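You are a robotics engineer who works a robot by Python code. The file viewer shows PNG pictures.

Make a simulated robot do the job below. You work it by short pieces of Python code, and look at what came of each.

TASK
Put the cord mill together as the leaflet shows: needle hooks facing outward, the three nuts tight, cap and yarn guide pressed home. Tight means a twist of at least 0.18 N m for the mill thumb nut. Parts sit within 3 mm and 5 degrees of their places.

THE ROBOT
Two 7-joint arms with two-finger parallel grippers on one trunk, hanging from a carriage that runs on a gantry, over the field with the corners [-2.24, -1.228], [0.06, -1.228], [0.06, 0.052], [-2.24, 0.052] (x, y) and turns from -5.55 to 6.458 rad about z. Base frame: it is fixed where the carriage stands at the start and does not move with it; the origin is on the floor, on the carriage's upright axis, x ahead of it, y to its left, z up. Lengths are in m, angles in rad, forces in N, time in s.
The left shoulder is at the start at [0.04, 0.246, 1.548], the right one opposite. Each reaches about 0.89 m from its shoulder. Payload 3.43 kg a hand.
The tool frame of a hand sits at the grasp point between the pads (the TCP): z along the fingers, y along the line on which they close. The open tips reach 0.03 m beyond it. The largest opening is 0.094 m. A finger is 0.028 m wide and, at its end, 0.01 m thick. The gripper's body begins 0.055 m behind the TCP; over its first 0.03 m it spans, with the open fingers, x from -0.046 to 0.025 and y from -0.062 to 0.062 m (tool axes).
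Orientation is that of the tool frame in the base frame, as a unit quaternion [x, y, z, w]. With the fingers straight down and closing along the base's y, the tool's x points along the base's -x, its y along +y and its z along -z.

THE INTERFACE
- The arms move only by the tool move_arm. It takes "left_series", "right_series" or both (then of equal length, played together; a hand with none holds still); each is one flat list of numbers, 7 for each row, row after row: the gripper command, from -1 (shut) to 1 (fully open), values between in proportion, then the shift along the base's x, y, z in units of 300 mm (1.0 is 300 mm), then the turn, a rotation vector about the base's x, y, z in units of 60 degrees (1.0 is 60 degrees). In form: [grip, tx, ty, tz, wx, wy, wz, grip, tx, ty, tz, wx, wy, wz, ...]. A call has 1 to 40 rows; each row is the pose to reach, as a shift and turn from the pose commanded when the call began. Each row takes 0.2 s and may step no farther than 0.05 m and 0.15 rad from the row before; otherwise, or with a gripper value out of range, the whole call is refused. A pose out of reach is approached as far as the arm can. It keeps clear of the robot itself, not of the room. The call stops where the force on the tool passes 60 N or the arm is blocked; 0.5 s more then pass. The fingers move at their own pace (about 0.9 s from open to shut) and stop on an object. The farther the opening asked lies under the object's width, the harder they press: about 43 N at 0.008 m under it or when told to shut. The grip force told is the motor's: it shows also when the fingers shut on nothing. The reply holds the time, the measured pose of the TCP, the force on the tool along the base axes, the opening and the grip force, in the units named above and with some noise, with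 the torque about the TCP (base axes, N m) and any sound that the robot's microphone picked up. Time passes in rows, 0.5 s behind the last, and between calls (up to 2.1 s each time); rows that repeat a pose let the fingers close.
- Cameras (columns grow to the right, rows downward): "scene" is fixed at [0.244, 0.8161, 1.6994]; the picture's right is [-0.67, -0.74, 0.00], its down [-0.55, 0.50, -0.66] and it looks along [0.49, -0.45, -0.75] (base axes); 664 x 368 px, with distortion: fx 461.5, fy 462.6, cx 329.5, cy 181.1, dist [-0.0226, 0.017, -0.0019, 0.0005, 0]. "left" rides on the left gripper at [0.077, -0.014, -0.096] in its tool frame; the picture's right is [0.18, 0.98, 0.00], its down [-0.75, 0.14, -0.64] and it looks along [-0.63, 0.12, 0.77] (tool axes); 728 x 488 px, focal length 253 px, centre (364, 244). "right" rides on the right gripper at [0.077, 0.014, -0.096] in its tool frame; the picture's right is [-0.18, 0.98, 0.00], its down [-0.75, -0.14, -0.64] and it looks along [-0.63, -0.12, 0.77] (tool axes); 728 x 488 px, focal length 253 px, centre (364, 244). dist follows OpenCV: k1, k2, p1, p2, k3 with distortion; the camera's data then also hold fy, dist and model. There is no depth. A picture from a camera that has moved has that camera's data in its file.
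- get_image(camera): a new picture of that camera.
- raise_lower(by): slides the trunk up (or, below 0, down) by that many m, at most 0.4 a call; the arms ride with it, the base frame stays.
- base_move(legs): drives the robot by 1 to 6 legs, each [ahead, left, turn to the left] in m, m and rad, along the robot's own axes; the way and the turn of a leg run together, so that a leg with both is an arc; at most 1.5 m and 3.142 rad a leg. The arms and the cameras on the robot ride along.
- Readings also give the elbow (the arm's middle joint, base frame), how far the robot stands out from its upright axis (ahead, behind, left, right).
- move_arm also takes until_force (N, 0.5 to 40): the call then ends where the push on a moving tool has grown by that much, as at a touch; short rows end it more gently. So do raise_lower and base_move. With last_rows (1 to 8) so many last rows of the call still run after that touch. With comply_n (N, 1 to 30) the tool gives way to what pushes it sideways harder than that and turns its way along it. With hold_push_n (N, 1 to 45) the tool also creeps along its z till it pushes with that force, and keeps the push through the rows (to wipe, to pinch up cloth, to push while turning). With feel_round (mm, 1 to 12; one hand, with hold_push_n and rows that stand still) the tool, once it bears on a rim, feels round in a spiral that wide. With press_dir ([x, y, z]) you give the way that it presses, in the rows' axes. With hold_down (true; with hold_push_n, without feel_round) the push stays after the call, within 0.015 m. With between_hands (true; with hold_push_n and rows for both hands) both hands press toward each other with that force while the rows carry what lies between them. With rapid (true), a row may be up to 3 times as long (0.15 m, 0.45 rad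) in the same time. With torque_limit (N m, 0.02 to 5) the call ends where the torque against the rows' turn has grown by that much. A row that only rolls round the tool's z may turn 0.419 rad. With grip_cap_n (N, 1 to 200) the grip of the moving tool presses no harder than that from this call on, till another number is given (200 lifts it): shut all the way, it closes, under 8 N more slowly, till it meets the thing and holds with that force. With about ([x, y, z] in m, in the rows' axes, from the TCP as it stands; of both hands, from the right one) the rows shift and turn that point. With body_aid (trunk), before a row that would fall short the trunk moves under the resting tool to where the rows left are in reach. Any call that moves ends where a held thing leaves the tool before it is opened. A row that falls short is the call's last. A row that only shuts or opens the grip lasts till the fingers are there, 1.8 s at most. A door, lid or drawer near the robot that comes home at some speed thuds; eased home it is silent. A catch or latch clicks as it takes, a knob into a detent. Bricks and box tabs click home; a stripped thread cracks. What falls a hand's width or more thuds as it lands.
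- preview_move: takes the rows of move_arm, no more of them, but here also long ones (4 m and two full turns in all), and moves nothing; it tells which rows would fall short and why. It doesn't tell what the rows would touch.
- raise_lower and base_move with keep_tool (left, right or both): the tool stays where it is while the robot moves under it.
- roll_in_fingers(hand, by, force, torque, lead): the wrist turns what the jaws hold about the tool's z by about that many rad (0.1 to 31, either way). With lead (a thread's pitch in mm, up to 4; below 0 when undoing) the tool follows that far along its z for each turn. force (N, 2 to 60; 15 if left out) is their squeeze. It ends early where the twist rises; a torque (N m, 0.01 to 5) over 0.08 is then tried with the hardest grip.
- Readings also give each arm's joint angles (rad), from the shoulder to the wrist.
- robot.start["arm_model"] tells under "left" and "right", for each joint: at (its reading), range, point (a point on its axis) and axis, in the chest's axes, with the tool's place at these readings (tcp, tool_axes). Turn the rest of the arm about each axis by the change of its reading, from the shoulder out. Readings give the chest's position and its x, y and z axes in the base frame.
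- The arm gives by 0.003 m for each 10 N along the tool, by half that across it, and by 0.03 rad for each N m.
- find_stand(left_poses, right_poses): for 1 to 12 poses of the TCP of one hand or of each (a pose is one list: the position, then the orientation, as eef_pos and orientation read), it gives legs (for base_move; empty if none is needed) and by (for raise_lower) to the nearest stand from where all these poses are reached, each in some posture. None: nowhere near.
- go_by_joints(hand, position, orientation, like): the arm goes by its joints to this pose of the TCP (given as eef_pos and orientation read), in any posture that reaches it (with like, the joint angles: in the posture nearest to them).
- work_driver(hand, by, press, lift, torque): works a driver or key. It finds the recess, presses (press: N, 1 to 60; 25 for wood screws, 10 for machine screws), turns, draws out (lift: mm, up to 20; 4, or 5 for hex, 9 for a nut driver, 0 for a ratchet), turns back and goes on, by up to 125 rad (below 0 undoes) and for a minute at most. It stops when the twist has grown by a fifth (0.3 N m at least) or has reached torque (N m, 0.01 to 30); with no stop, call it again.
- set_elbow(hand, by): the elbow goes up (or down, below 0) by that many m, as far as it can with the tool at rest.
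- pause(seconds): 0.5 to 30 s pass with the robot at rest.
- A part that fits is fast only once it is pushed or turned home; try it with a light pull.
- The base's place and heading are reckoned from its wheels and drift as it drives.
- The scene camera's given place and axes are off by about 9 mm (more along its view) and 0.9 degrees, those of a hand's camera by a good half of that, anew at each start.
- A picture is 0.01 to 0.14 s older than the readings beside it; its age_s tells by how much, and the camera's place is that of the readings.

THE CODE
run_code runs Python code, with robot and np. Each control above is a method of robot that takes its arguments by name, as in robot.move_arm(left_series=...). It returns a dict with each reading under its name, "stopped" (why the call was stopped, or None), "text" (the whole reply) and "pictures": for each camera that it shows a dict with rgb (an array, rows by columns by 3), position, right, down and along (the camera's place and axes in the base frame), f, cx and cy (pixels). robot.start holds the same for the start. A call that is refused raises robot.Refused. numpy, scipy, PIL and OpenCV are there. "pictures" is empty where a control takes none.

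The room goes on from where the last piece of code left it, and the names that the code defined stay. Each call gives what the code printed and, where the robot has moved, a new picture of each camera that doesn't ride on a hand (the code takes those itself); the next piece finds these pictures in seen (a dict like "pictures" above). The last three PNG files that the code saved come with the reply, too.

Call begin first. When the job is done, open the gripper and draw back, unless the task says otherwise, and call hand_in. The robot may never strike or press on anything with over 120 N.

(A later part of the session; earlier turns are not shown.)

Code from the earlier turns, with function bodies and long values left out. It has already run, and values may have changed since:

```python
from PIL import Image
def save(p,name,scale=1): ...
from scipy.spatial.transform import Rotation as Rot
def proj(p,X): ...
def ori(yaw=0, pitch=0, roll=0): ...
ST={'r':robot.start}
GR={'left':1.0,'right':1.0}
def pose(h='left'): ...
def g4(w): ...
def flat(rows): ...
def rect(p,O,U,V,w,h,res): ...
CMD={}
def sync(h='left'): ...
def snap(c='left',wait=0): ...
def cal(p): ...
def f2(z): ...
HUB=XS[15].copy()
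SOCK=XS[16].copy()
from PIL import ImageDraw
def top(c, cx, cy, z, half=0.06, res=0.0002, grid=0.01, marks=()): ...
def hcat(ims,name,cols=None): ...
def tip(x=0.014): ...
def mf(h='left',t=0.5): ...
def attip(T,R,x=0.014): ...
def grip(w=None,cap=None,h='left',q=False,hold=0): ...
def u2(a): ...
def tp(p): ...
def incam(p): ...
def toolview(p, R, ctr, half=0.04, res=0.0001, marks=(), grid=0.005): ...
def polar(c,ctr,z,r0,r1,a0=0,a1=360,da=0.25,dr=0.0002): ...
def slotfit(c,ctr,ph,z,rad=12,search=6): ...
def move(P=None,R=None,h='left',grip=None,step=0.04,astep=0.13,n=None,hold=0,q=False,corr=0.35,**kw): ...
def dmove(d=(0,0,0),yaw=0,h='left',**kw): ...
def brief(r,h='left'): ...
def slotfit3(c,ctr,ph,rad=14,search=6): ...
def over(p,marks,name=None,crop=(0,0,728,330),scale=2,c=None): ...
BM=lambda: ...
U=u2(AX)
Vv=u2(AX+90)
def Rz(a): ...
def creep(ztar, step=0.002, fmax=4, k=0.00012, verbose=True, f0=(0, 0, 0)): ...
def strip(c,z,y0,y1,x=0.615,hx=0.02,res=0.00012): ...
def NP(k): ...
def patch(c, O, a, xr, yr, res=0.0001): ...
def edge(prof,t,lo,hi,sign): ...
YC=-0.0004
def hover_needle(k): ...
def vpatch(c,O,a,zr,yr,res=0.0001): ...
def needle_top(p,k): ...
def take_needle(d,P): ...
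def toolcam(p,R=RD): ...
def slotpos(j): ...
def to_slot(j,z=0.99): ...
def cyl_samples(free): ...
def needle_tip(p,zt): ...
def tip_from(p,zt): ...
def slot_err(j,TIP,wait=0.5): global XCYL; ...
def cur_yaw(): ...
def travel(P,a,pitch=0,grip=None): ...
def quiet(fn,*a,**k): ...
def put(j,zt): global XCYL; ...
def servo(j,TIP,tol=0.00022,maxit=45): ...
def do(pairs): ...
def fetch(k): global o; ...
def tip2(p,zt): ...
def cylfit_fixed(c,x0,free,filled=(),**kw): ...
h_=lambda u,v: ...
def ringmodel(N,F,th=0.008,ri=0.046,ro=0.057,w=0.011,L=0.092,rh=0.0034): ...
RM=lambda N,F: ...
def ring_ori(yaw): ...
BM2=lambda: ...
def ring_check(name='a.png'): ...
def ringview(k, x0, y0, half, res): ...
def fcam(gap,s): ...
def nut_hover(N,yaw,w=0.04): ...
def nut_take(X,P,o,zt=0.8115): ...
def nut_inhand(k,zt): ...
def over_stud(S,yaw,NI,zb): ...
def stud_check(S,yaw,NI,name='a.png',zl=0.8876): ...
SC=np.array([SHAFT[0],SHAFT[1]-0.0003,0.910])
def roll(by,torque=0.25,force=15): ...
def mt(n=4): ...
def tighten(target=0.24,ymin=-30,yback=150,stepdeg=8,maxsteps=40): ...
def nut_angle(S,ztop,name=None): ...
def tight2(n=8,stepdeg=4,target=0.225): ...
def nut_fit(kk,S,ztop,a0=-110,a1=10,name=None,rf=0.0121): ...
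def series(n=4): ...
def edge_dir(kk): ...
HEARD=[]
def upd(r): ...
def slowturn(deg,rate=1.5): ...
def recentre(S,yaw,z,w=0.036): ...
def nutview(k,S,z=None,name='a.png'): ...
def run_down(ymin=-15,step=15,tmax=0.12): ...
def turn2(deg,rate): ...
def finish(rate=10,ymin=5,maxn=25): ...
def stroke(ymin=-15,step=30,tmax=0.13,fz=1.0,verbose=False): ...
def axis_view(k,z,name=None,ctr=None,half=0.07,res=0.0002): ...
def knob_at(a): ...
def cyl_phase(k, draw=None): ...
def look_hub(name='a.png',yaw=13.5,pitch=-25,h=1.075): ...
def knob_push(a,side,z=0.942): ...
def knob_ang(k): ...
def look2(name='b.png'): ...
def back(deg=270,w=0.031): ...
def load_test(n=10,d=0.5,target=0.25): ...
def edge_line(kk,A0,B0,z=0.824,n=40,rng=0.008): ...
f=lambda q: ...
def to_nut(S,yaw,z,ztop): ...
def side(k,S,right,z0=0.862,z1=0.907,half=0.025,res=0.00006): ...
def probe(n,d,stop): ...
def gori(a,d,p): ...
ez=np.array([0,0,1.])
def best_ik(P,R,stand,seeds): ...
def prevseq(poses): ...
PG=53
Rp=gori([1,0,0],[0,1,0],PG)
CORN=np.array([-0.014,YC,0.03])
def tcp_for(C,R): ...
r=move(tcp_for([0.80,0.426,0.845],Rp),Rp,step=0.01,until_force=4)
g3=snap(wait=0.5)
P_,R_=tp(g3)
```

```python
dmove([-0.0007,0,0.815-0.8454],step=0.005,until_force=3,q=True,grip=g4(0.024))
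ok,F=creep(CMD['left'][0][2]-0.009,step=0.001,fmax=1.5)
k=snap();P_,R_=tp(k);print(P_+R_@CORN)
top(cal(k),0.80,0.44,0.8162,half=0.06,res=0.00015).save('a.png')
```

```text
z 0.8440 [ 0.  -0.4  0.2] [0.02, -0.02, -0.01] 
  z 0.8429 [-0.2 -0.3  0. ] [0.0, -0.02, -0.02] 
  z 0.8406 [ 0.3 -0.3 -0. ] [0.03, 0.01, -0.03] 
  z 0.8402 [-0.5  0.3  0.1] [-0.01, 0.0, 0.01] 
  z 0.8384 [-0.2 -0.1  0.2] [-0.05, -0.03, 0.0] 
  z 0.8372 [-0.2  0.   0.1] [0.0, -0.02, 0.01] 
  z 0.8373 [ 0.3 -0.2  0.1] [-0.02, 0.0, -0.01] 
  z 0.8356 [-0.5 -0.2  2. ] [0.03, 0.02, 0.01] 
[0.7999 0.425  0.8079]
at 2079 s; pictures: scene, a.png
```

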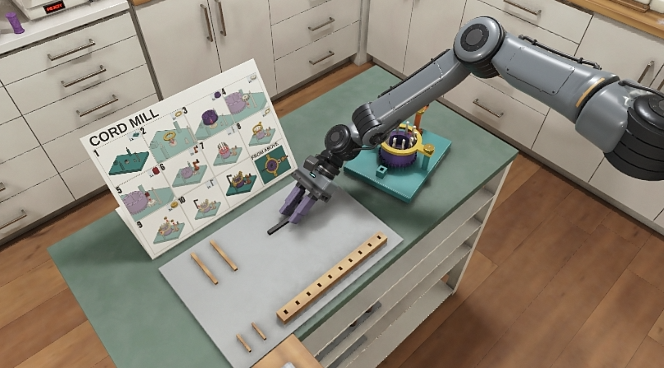

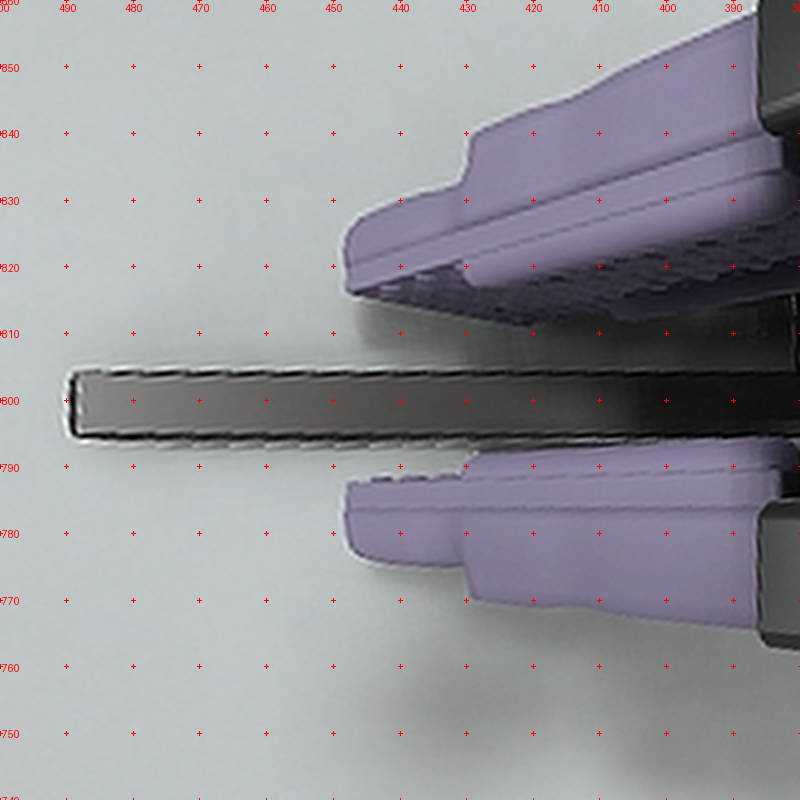

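```python
dmove([0,0,0.0009],n=1,hold=2,q=True);print(mf())
r=grip(None,cap=30);print(mf());grip(None,cap=200,q=True);print(mf(),ST['r']['left_finger_gap'])
g4_=snap(wait=0.5);P4,R4=tp(g4_);print(P4+R4@CORN)
r=dmove([0,0,0.03],step=0.006)
g5=snap(wait=0.5);save(g5,'cur.png',1.5)
g5b=dict(g5);
for kk in ('P','R','q','cmd','chest'): g5b[kk]=g4_[kk]
hcat([top(cal(g4_),0.80,0.45,0.8162,half=0.05,res=0.00015),Image.fromarray(g4_['rgb'][90:310,280:460]).resize((540,660),Image.LANCZOS),Image.fromarray(g5['rgb'][90:310,280:460]).resize((540,660),Image.LANCZOS)],'a.png')
```

```text
[ 0.24 -0.06 -0.12]
left P [0.7992 0.4095 0.8357] ypr [-89.9 -53.3   0.1] F [0.1, 0.5, -0.3] T [-0.02, 0.02, -0.02] gap 0.0087 gf 29.9 
[ 0.39 -0.24 -0.27]
[ 0.11 -0.14  0.22] 0.0086
[0.7994 0.4249 0.8071]
left P [0.8005 0.4098 0.868 ] ypr [-89.9 -53.3   0.1] F [0.7, 0.9, 0.3] T [0.0, 0.01, 0.01] gap 0.0086 gf 29.8
at 2086 s; pictures: scene, cur.png, a.png
```

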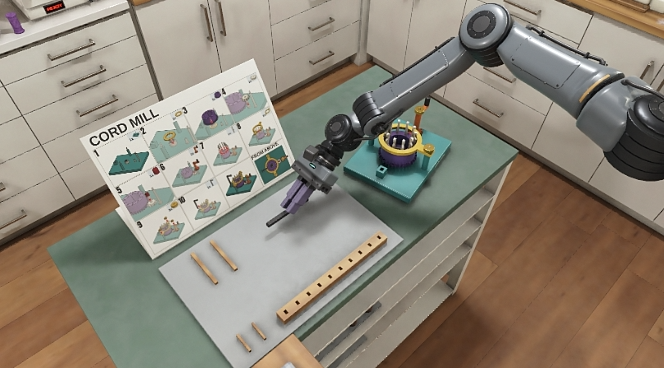

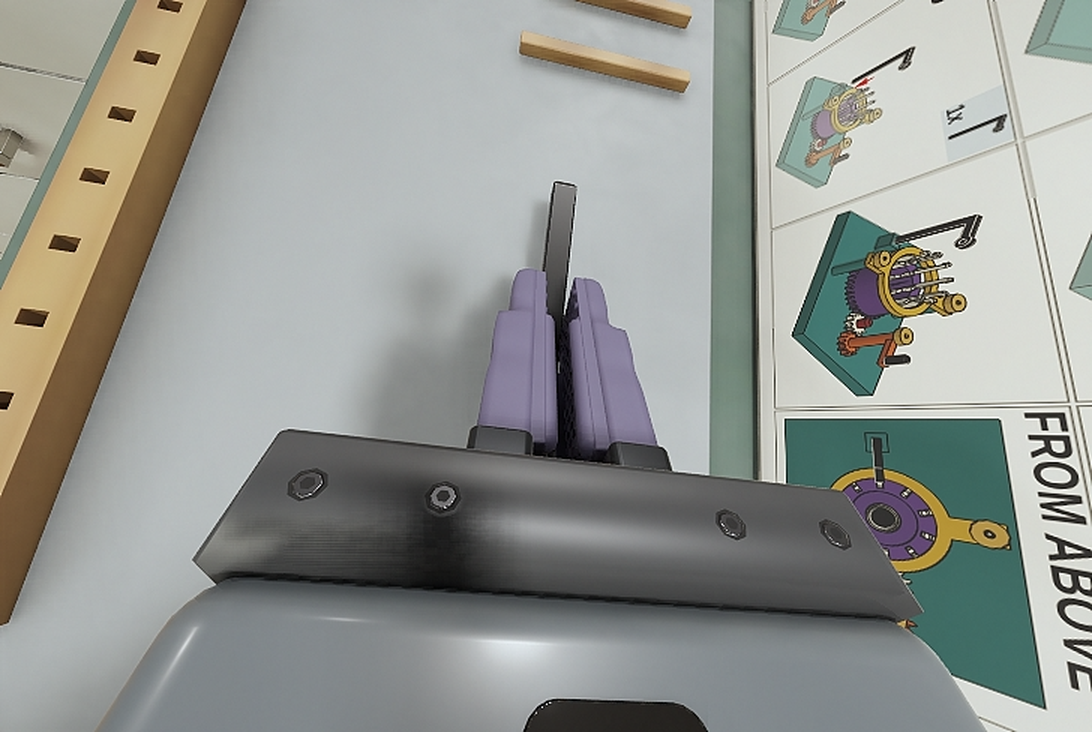

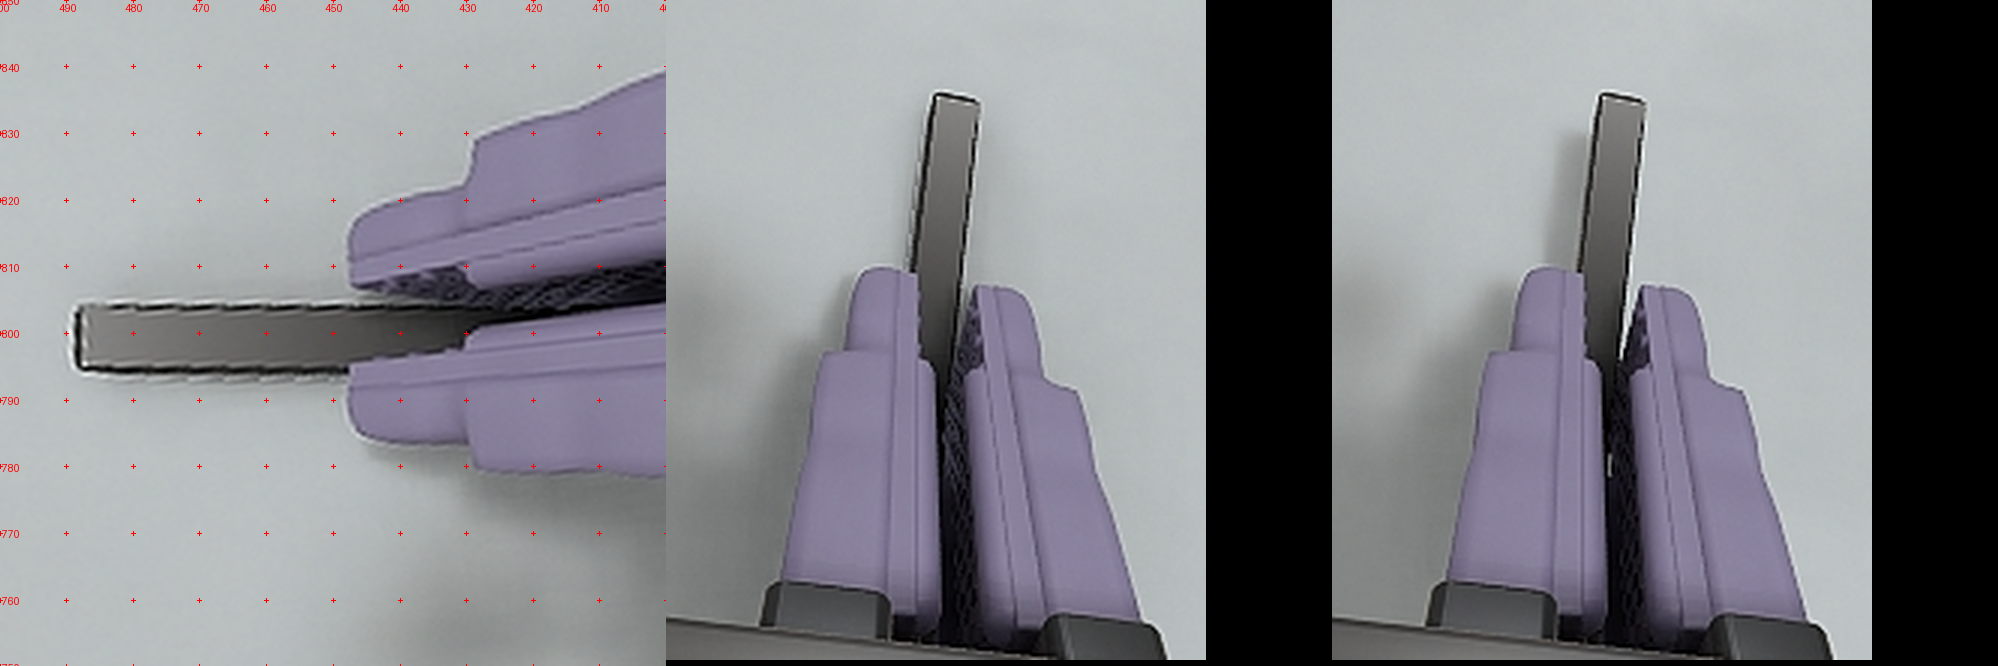

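```python
FT=R4.T@(np.array([0.7993,0.4899,0.8107])-P4);A_t=R4.T@np.array([1.,0,0]);D_t=R4.T@np.array([0,1.,0]);N_t=np.cross(D_t,A_t);print(FT,A_t,D_t)
Ri=np.c_[U,-ez,np.cross(-ez,U)]@np.c_[A_t,D_t,N_t].T
def foot_tcp(Fp,R=None): return np.array(Fp)-(Ri if R is None else R)@FT
Tn=foot_tcp([SOCK[0],SOCK[1],0.876]);print(Tn)
P0=CMD['left'][0]
move([P0[0]-0.01,P0[1]-0.02,0.99],None,step=0.025,q=True)
r=move([0.78,0.32,1.01],ori(270,0),step=0.025,astep=0.1,q=True)
prevseq([([0.77,0.25,1.01],ori(193.5,0)),(Tn+[0,0.03,0.03],Ri),(Tn,Ri),(Tn-[0,0,0.055],Ri)])
```

```text
[ 0.0278 -0.0006  0.08  ] [-0.0005  1.      0.0009] [ 0.5976 -0.0004  0.8018]
[0.7696 0.1778 0.9567]
5 8 9 10 every row is in reach
at 2090 s; pictures: scene
```

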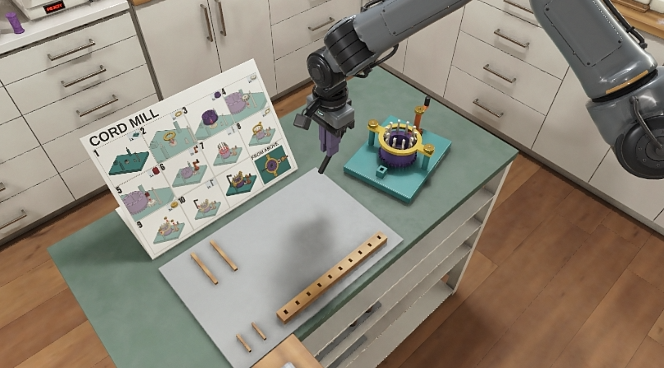

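```python
r=move([0.77,0.25,1.01],ori(193.5,0),step=0.025,astep=0.1,q=True)
r=move(Tn+[0,0.03,0.03],Ri,step=0.02,astep=0.08);print(r['left_joint angles'])
r=move(Tn,Ri,step=0.008,until_force=4);print(r['left_joint angles'],r['left_elbow'])
def sock_check(name='a.png',zs=0.846):
    k=snap(wait=0.5);P,R=tp(k);c=cal(k);Fp=P+R@FT;d=R@D_t
    print('foot',Fp.round(4),'foot-sock U,V mm',((Fp-SOCK)@U*1000).round(1),((Fp-SOCK)@Vv*1000).round(1),'tilt U,V deg',np.degrees(d@U).round(2),np.degrees(d@Vv).round(2),'yaw',np.degrees((R@A_t)@Vv).round(2))
    res=0.00005;h=0.017
    # rectified on the socket's top: right=-U, down=+Vv
    O=np.array([SOCK[0],SOCK[1],zs])+h*U-h*Vv;im=Image.fromarray(rect(c,O,-U,Vv,2*h,2*h,res));dr=ImageDraw.Draw(im)
    f=lambda q:(((q-O)@-U)/res,((q-O)@Vv)/res)
    for i in range(-3,4):
        for j in range(-3,4):
            u,v=f(np.array([SOCK[0],SOCK[1],zs])+0.005*i*U+0.005*j*Vv);dr.line([(u-3,v),(u+3,v)],fill=(255,0,0));dr.line([(u,v-3),(u,v+3)],fill=(255,0,0))
    G=Fp+d*(zs-Fp[2])/d[2];dr.line([f(G+a*0.0048*U+b*0.004*Vv) for a,b in [(1,1),(1,-1),(-1,-1),(-1,1),(1,1)]],fill=(0,255,0))
    crop=Image.fromarray(k['rgb'][50:210,300:460]).resize((680,680),Image.LANCZOS);dc=ImageDraw.Draw(crop)
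    for b in (1,-1):
        q=proj(c,np.array([Fp+a*0.0048*(R@A_t)+b*0.004*(R@N_t) for a in (1,-1)]));dc.line([((x-300+0.5)*4.25,(y-50+0.5)*4.25) for x,y in q],fill=(0,255,0) if b<0 else (255,0,0))
    hcat([im,crop],name);return k
k=sock_check();save(k,'cur.png',1.5)
```

```text
left P [0.7693 0.2066 0.987 ] ypr [-166.7   36.6   -0.1] F [-0.1, -0.1, 0.5] T [0.02, 0.01, -0.01] gap 0.0089 gf 30.0 
[2.745, 1.126, 1.841, 1.101, 1.018, 1.478, 0.873]
left P [0.7688 0.1777 0.9556] ypr [-166.6   36.5   -0.2] F [-0.7, 0.0, 0.0] T [-0.05, 0.01, 0.02] gap 0.0089 gf 29.7 
[2.559, 1.126, 1.997, 1.121, 0.988, 1.391, 0.864] [0.6209, 0.1658, 1.3128]
foot [0.7442 0.1728 0.8748] foot-sock U,V mm -0.6 -0.4 tilt U,V deg -0.12 0.18 yaw -0.27
at 2098 s; pictures: scene, a.png, cur.png
```

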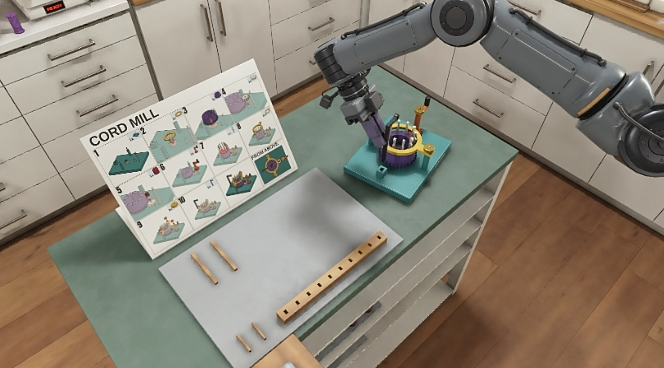

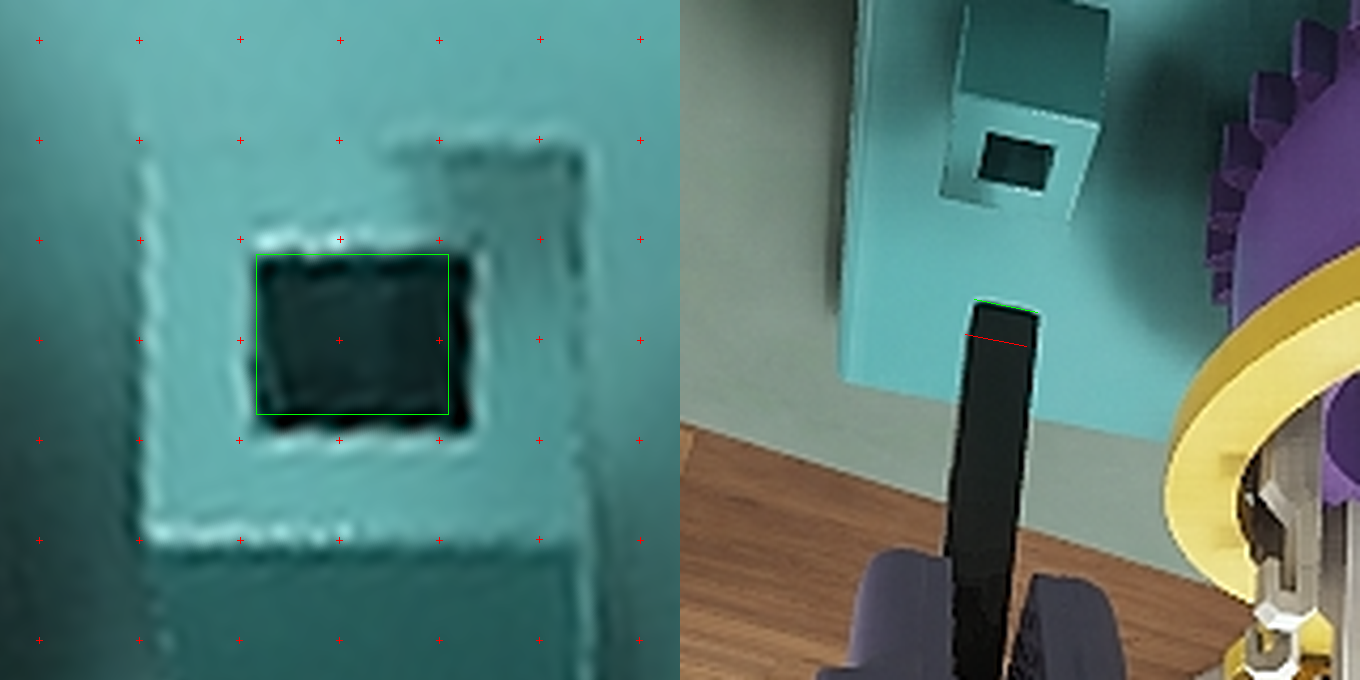

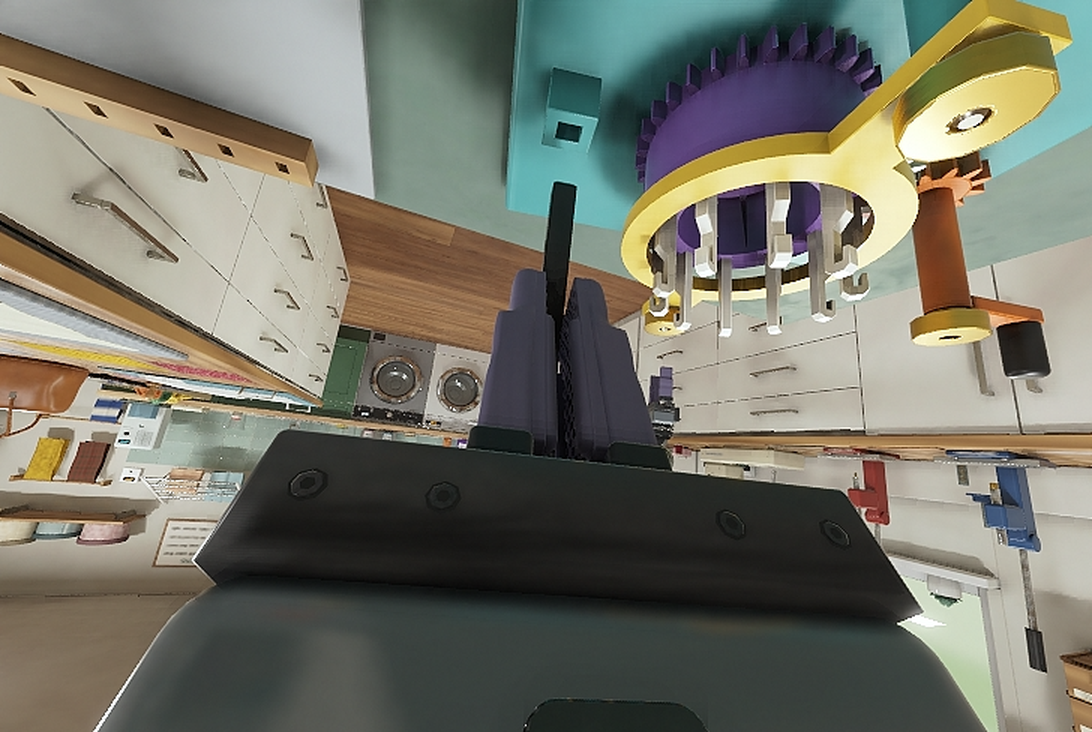

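```python
dmove(-0.0005*U+0.0004*Vv+[0,0,-0.012],step=0.004,q=True)
k=sock_check('a.png')
dmove([0,0,-0.009],step=0.003,q=True)
k=sock_check('b.png')
```

```text
foot [0.7446 0.1723 0.8633] foot-sock U,V mm 0.0 -0.1 tilt U,V deg -0.08 0.22 yaw -0.26
foot [0.7457 0.1719 0.8534] foot-sock U,V mm 0.7 0.9 tilt U,V deg -0.01 0.24 yaw -0.21
at 2102 s; pictures: scene, a.png, b.png
```

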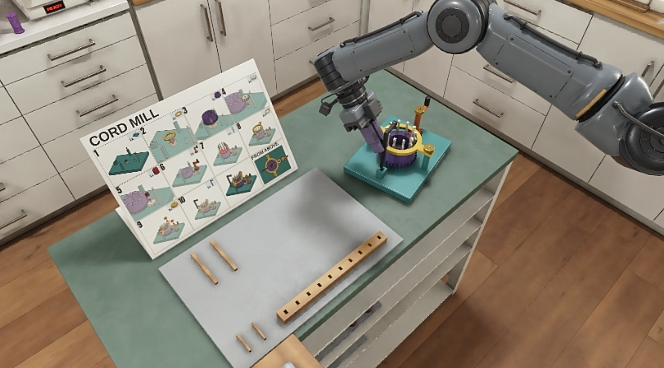

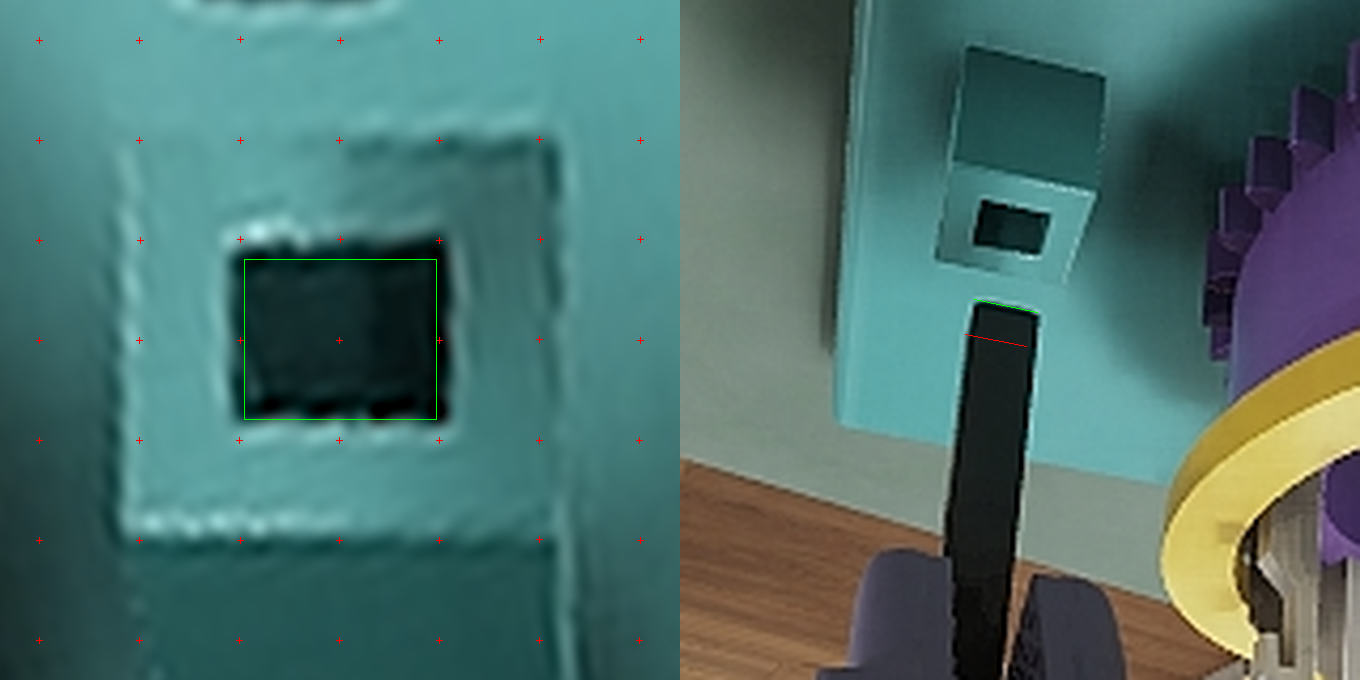

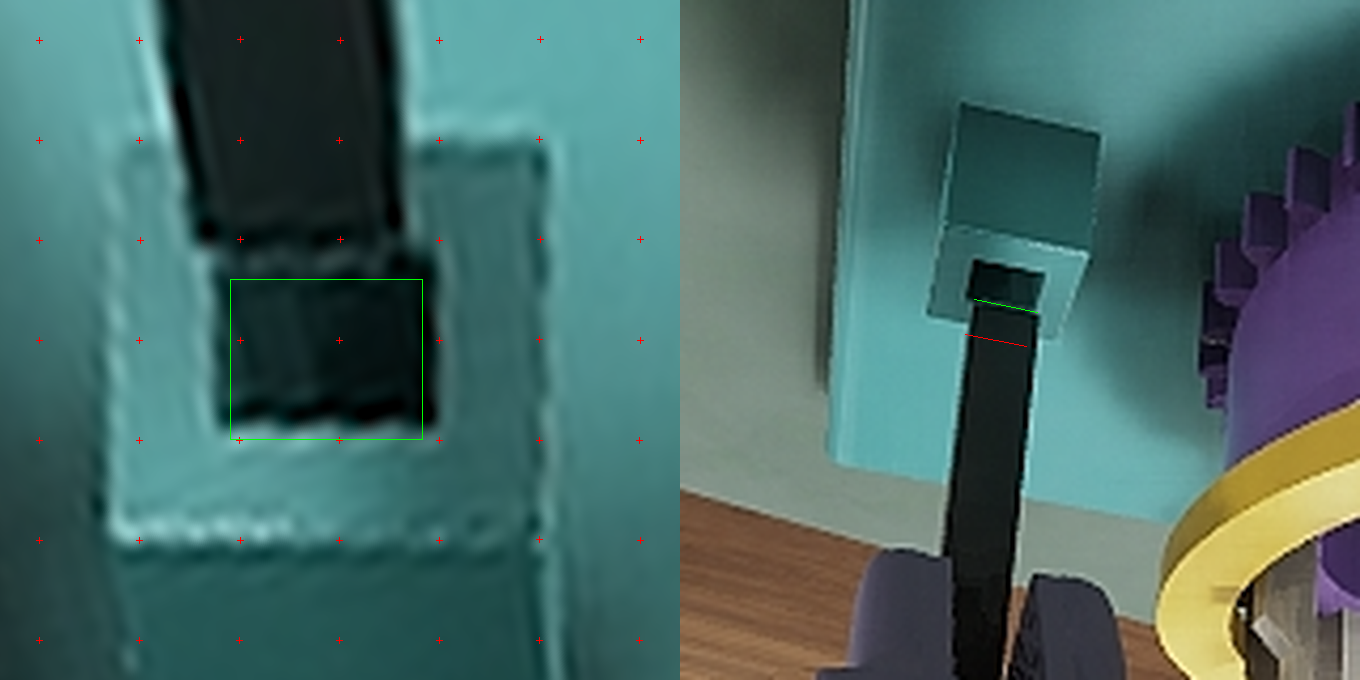

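```python
Ps=[]
for i in range(5):
    upd(robot.pause(seconds=0.5));k=snap();P,R=tp(k);Ps.append(P+R@FT)
Fm=np.mean(Ps,0);print(Fm,(Fm-SOCK)@U*1000,(Fm-SOCK)@Vv*1000,np.std(Ps,0))
f0=mf(t=1.0);print(f0)
dmove(-0.0003*Vv+[0,0,-0.004],step=0.002,q=True)
zc=CMD['left'][0][2]
ok,F=creep(zc-0.028,step=0.0015,fmax=4)
k=sock_check('a.png');save(k,'cur.png',1.5)
```

```text
[0.7458 0.1718 0.8535] 0.730945428774273 0.991905185672236 [0. 0. 0.]
[ 0.21  0.11 -0.2 ]
  z 0.9296 [ 0.3 -0.4 -0.1] [-0.03, 0.0, -0.03] 
  z 0.9280 [-0.1 -0.1 -0.3] [0.0, 0.0, -0.02] 
  z 0.9263 [-0.3  0.4 -0.2] [0.04, 0.01, -0.01] 
  z 0.9254 [-0.   0.2 -0.1] [-0.02, 0.0, -0.01] 
  z 0.9242 [-1.  -0.4  0.3] [0.01, 0.07, -0.02] 
  z 0.9216 [-1.2  0.3  0.4] [0.03, 0.08, 0.04] 
  z 0.9204 [-0.2  0.5  0.2] [0.03, 0.0, -0.01] 
  z 0.9188 [ 0.4  0.5 -0.2] [0.01, 0.0, -0.02] 
  z 0.9176 [ 0.1 -0.3 -0.2] [0.01, 0.01, -0.02] 
  z 0.9163 [ 0.4  0.3 -0.5] [0.0, -0.02, 0.0] 
  z 0.9152 [ 0.3  0.1 -0.4] [0.01, 0.01, -0.02] 
  z 0.9129 [ 0.  -0.1 -0.4] [0.0, -0.02, -0.02] 
  z 0.9110 [-0.5 -0.4  0.2] [0.0, -0.01, 0.02] 
  z 0.9099 [-0.1 -0.  -0.3] [-0.04, 0.0, 0.03] 
  z 0.9074 [-0.  -0.3 -0.3] [-0.03, 0.01, -0.01] 
  z 0.9079 [ 0.2  0.1 -0.3] [0.01, 0.01, 0.0] 
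   >>> 2118.0 heard: snap
  z 0.9075 [-1.1  0.3  3.3] [0.0, 0.05, -0.15] ['heard: snap']
  z 0.9074 [-4.4 -0.3 11.2] [-0.02, 0.1, -0.03] 
foot [0.7442 0.1724 0.8261] foot-sock U,V mm -0.2 -0.4 tilt U,V deg -0.05 -0.25 yaw 0.0
at 2119 s; pictures: scene, a.png, cur.png
```

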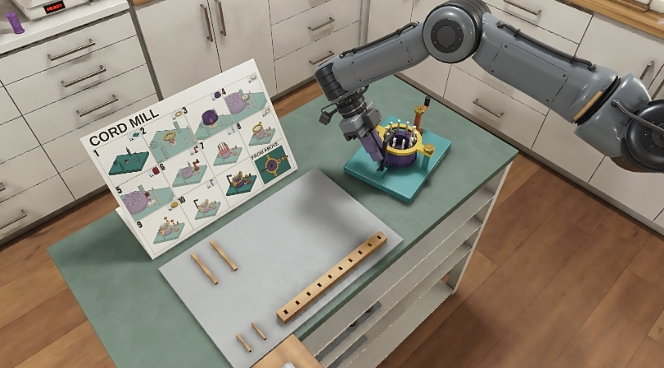

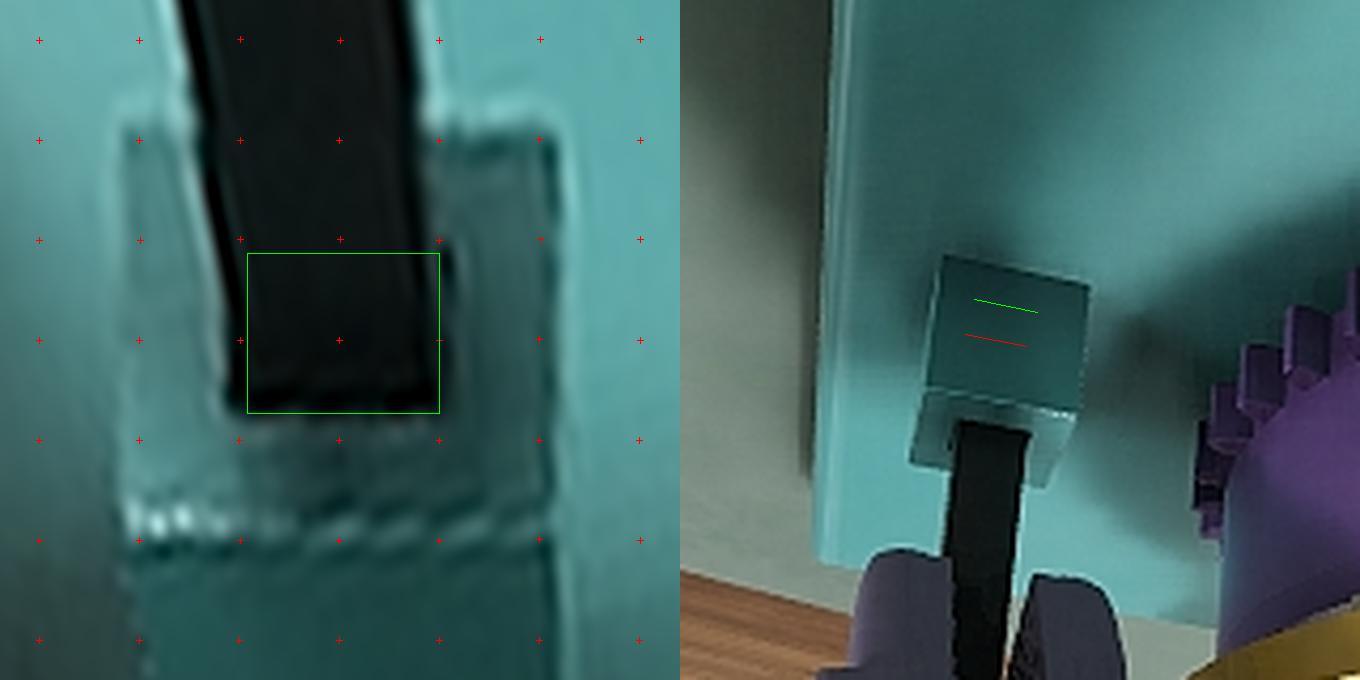

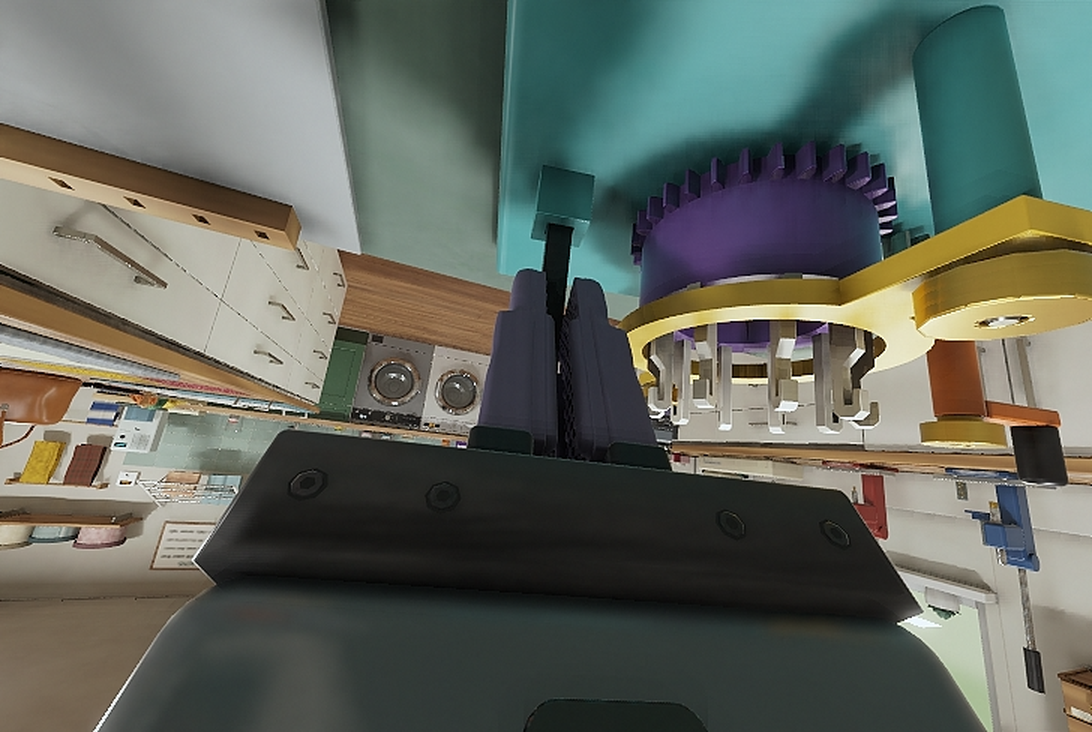

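```python
dmove([-0.0005,0,0],n=1,q=True)
ok,F=creep(CMD['left'][0][2]-0.004,step=0.001,fmax=20)
print('pull')
for i in range(16):
    r=dmove([0,0,0.001 if F[2]>4 else 0.0005],n=1,hold=2,q=True);F=np.array(r['left_mean force']);print('  z %.4f'%r['left_eef_pos'][2],F.round(1),r['left_wrist_torque'])
    if np.linalg.norm(F[:2])>2: dmove([F[0]*0.00012,F[1]*0.00012,0],n=1,q=True)
    if F[2]<-3.0 or r['left_eef_pos'][2]>0.9105: break
print(HEARD)
```

```text
z 0.9074 [-4.2  1.7 13.3] [-0.02, 0.17, -0.04] 
  z 0.9074 [-3.7  0.6 15.7] [-0.04, 0.21, -0.06] 
  z 0.9074 [-2.8  0.4 15.4] [0.01, 0.29, -0.13] 
  z 0.9064 [-4.  -0.9 20.9] [-0.11, 0.38, -0.06] 
pull
  z 0.9064 [-1.9 -0.8 17. ] [-0.09, 0.33, -0.06]
  z 0.9064 [-1.8  0.7 13.6] [-0.06, 0.35, -0.11]
  z 0.9064 [-1.   0.9 10.9] [-0.06, 0.32, -0.06]
  z 0.9065 [2.2 1.2 3.9] [-0.09, 0.29, -0.06]
  z 0.9065 [2.1 0.4 4.4] [-0.05, 0.23, -0.07]
  z 0.9066 [3.3 0.6 0.5] [-0.03, 0.21, -0.06]
  z 0.9066 [2.9 0.8 1.2] [-0.03, 0.18, -0.01]
  z 0.9066 [2.6 0.4 1.2] [-0.03, 0.18, -0.02]
  z 0.9066 [ 0.1 -0.  -0.2] [-0.04, 0.09, -0.01]
  z 0.9066 [ 0.9  0.5 -0.5] [-0.03, 0.06, -0.02]
  z 0.9067 [ 0.4 -1.3 -3.4] [-0.04, 0.09, -0.05]
[(2118.0, 'heard: snap')]
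at 2132 s; pictures: scene
```

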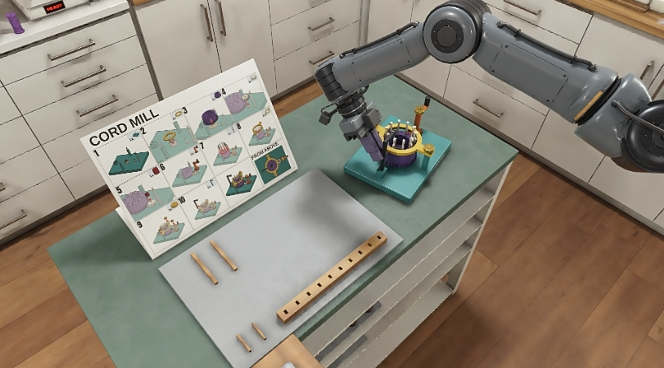

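```python
ok,F=creep(CMD['left'][0][2]-0.005,step=0.001,fmax=6,verbose=False);print(F)
for i in range(4):
    if F[2]<2.5: break
    r=dmove([F[0]*0.0001,F[1]*0.0001,0.0008],n=1,hold=2,q=True);F=np.array(r['left_mean force'])
print(F)
grip(0.018,cap=200)
r=dmove(-0.06*Ri[:,2],step=0.006,until_force=4)
k=snap(wait=0.5);save(k,'cur.png',1.5)
side(k,SOCK+0.02*U,-U,z0=0.82,z1=0.96,half=0.06,res=0.00016).save('a.png')
```

```text
[-2.32 -0.89  7.02]
[0.64 0.   0.06]
left P [0.7669 0.1782 0.9058] ypr [-166.2   36.7   -0.1] F [-0.8, 0.1, -0.7] T [0.01, 0.03, 0.0] gap 0.0177 gf 0.0 
left P [0.8029 0.1875 0.9568] ypr [-166.3   36.8    0.1] F [0.1, -0.6, 0.3] T [-0.02, 0.01, -0.04] gap 0.0177 gf 0.0
at 2141 s; pictures: scene, cur.png, a.png
```

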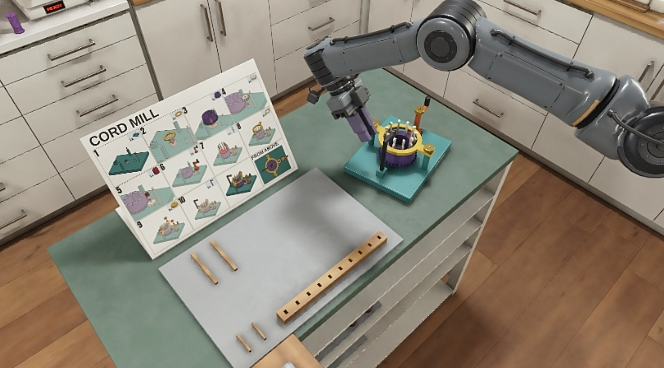

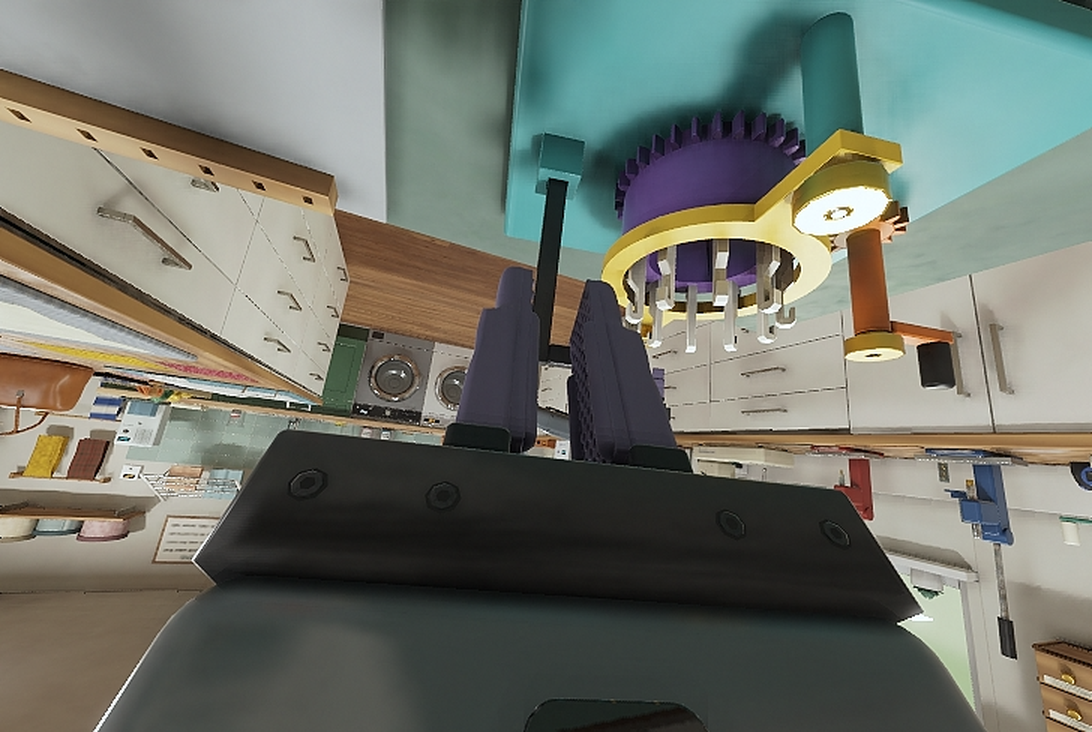

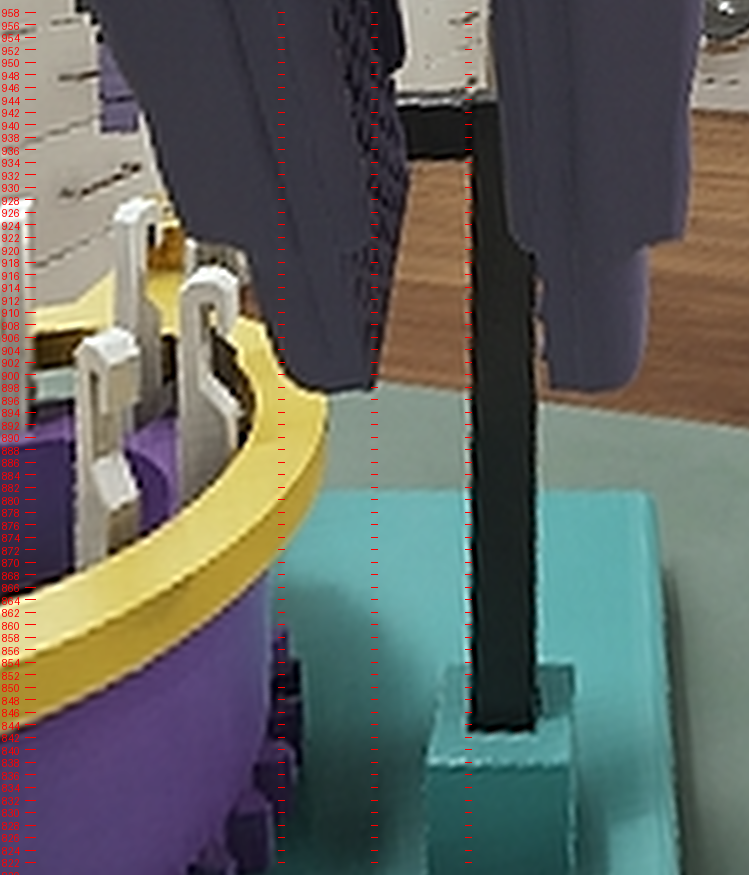

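```python
r=dmove([-0.005,0,0.06],step=0.01,until_force=4)
r=move([0.76,0.19,1.03],ori(193.5,0),step=0.02,astep=0.08,grip=1.0,q=True)
r=move([0.76,0.15,1.03],ori(103.5,0),q=True);print(r['left_joint angles'])
T=np.array([HUB[0],HUB[1],0])-0.04*U+0.012*Vv;T[2]=1.02
r=move(T,ori(103.5,0),q=True);v1=snap(wait=0.6);save(v1,'cur.png',1.5);print('cyl off %.1f'%cyl_phase(v1,'a.png'))
axis_view(v1,0.944,'b.png',ctr=SOCK+0.02*U,half=0.045,res=0.00012)
```

```text
left P [0.7979 0.1885 1.0159] ypr [-166.2   36.6   -0.1] F [0.9, -0.5, 0.2] T [-0.02, -0.01, 0.0] gap 0.0177 gf 0.1 
[2.108, 0.449, 1.593, 1.777, 1.197, 0.419, -0.911]
cyl off 1.1
at 2150 s; pictures: scene, cur.png, a.png, b.png
```

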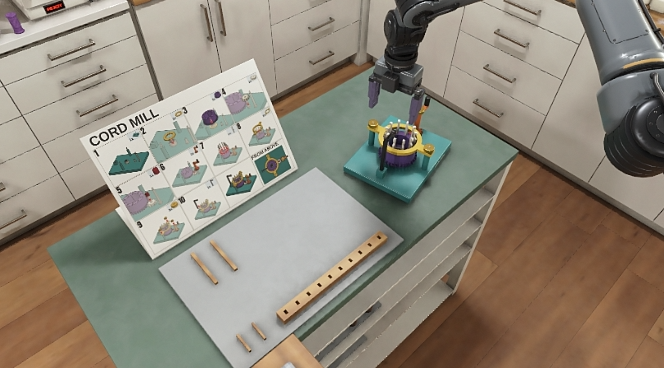

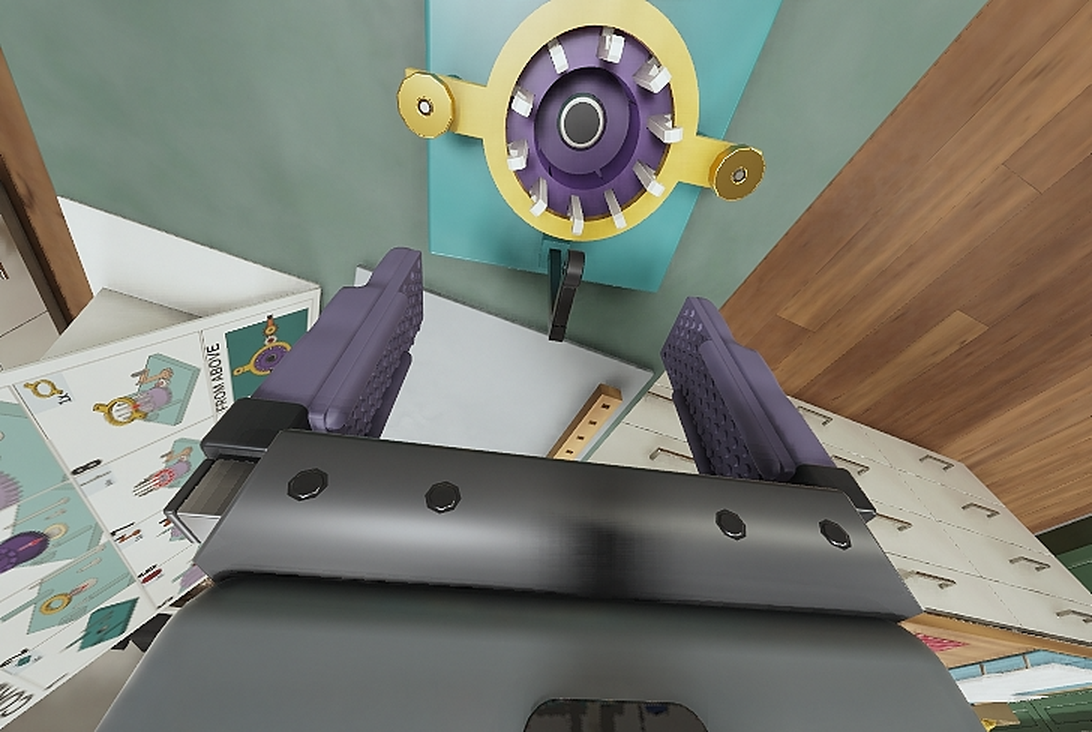

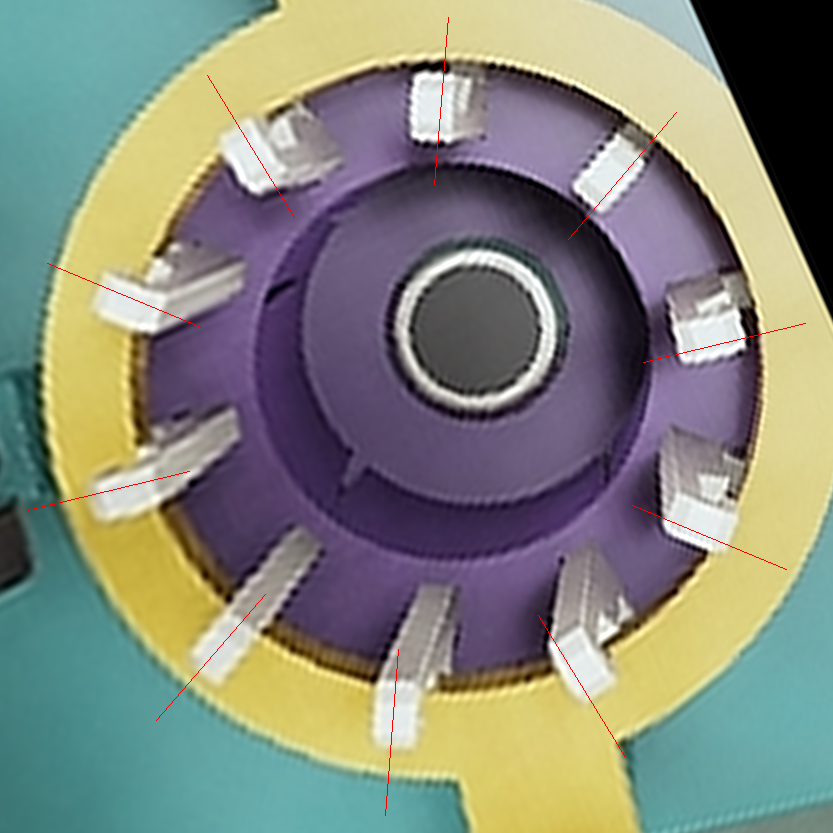

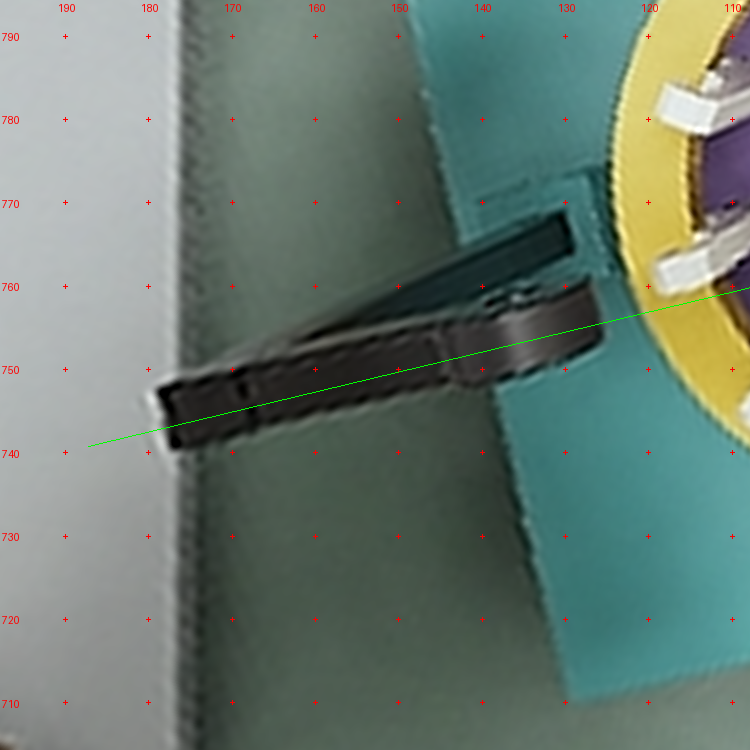

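```python
r=move([0.775,0.035,1.01],ori(103.5,0),q=True);v2=snap(wait=0.6)
r=move([0.78,0.045,1.01],ori(193.5,0),q=True)
r=move([0.83,0.06,0.995],ori(193.5,0),q=True);v3=snap(wait=0.6);print(r['left_joint angles'])
save(v2,'a.png',1.5);save(v3,'b.png',1.5)
hcat([axis_view(v2,0.899,ctr=SC+0.02*U,half=0.04,res=0.00014),axis_view(v2,0.834,ctr=SC-0.02*U,half=0.04,res=0.00014),axis_view(v3,0.9152,ctr=HUB,half=0.055,res=0.00019)],'c.png')
```

```text
[2.255, 0.52, 1.965, 1.522, 0.81, 0.611, 0.794]
at 2156 s; pictures: scene, a.png, b.png, c.png
```

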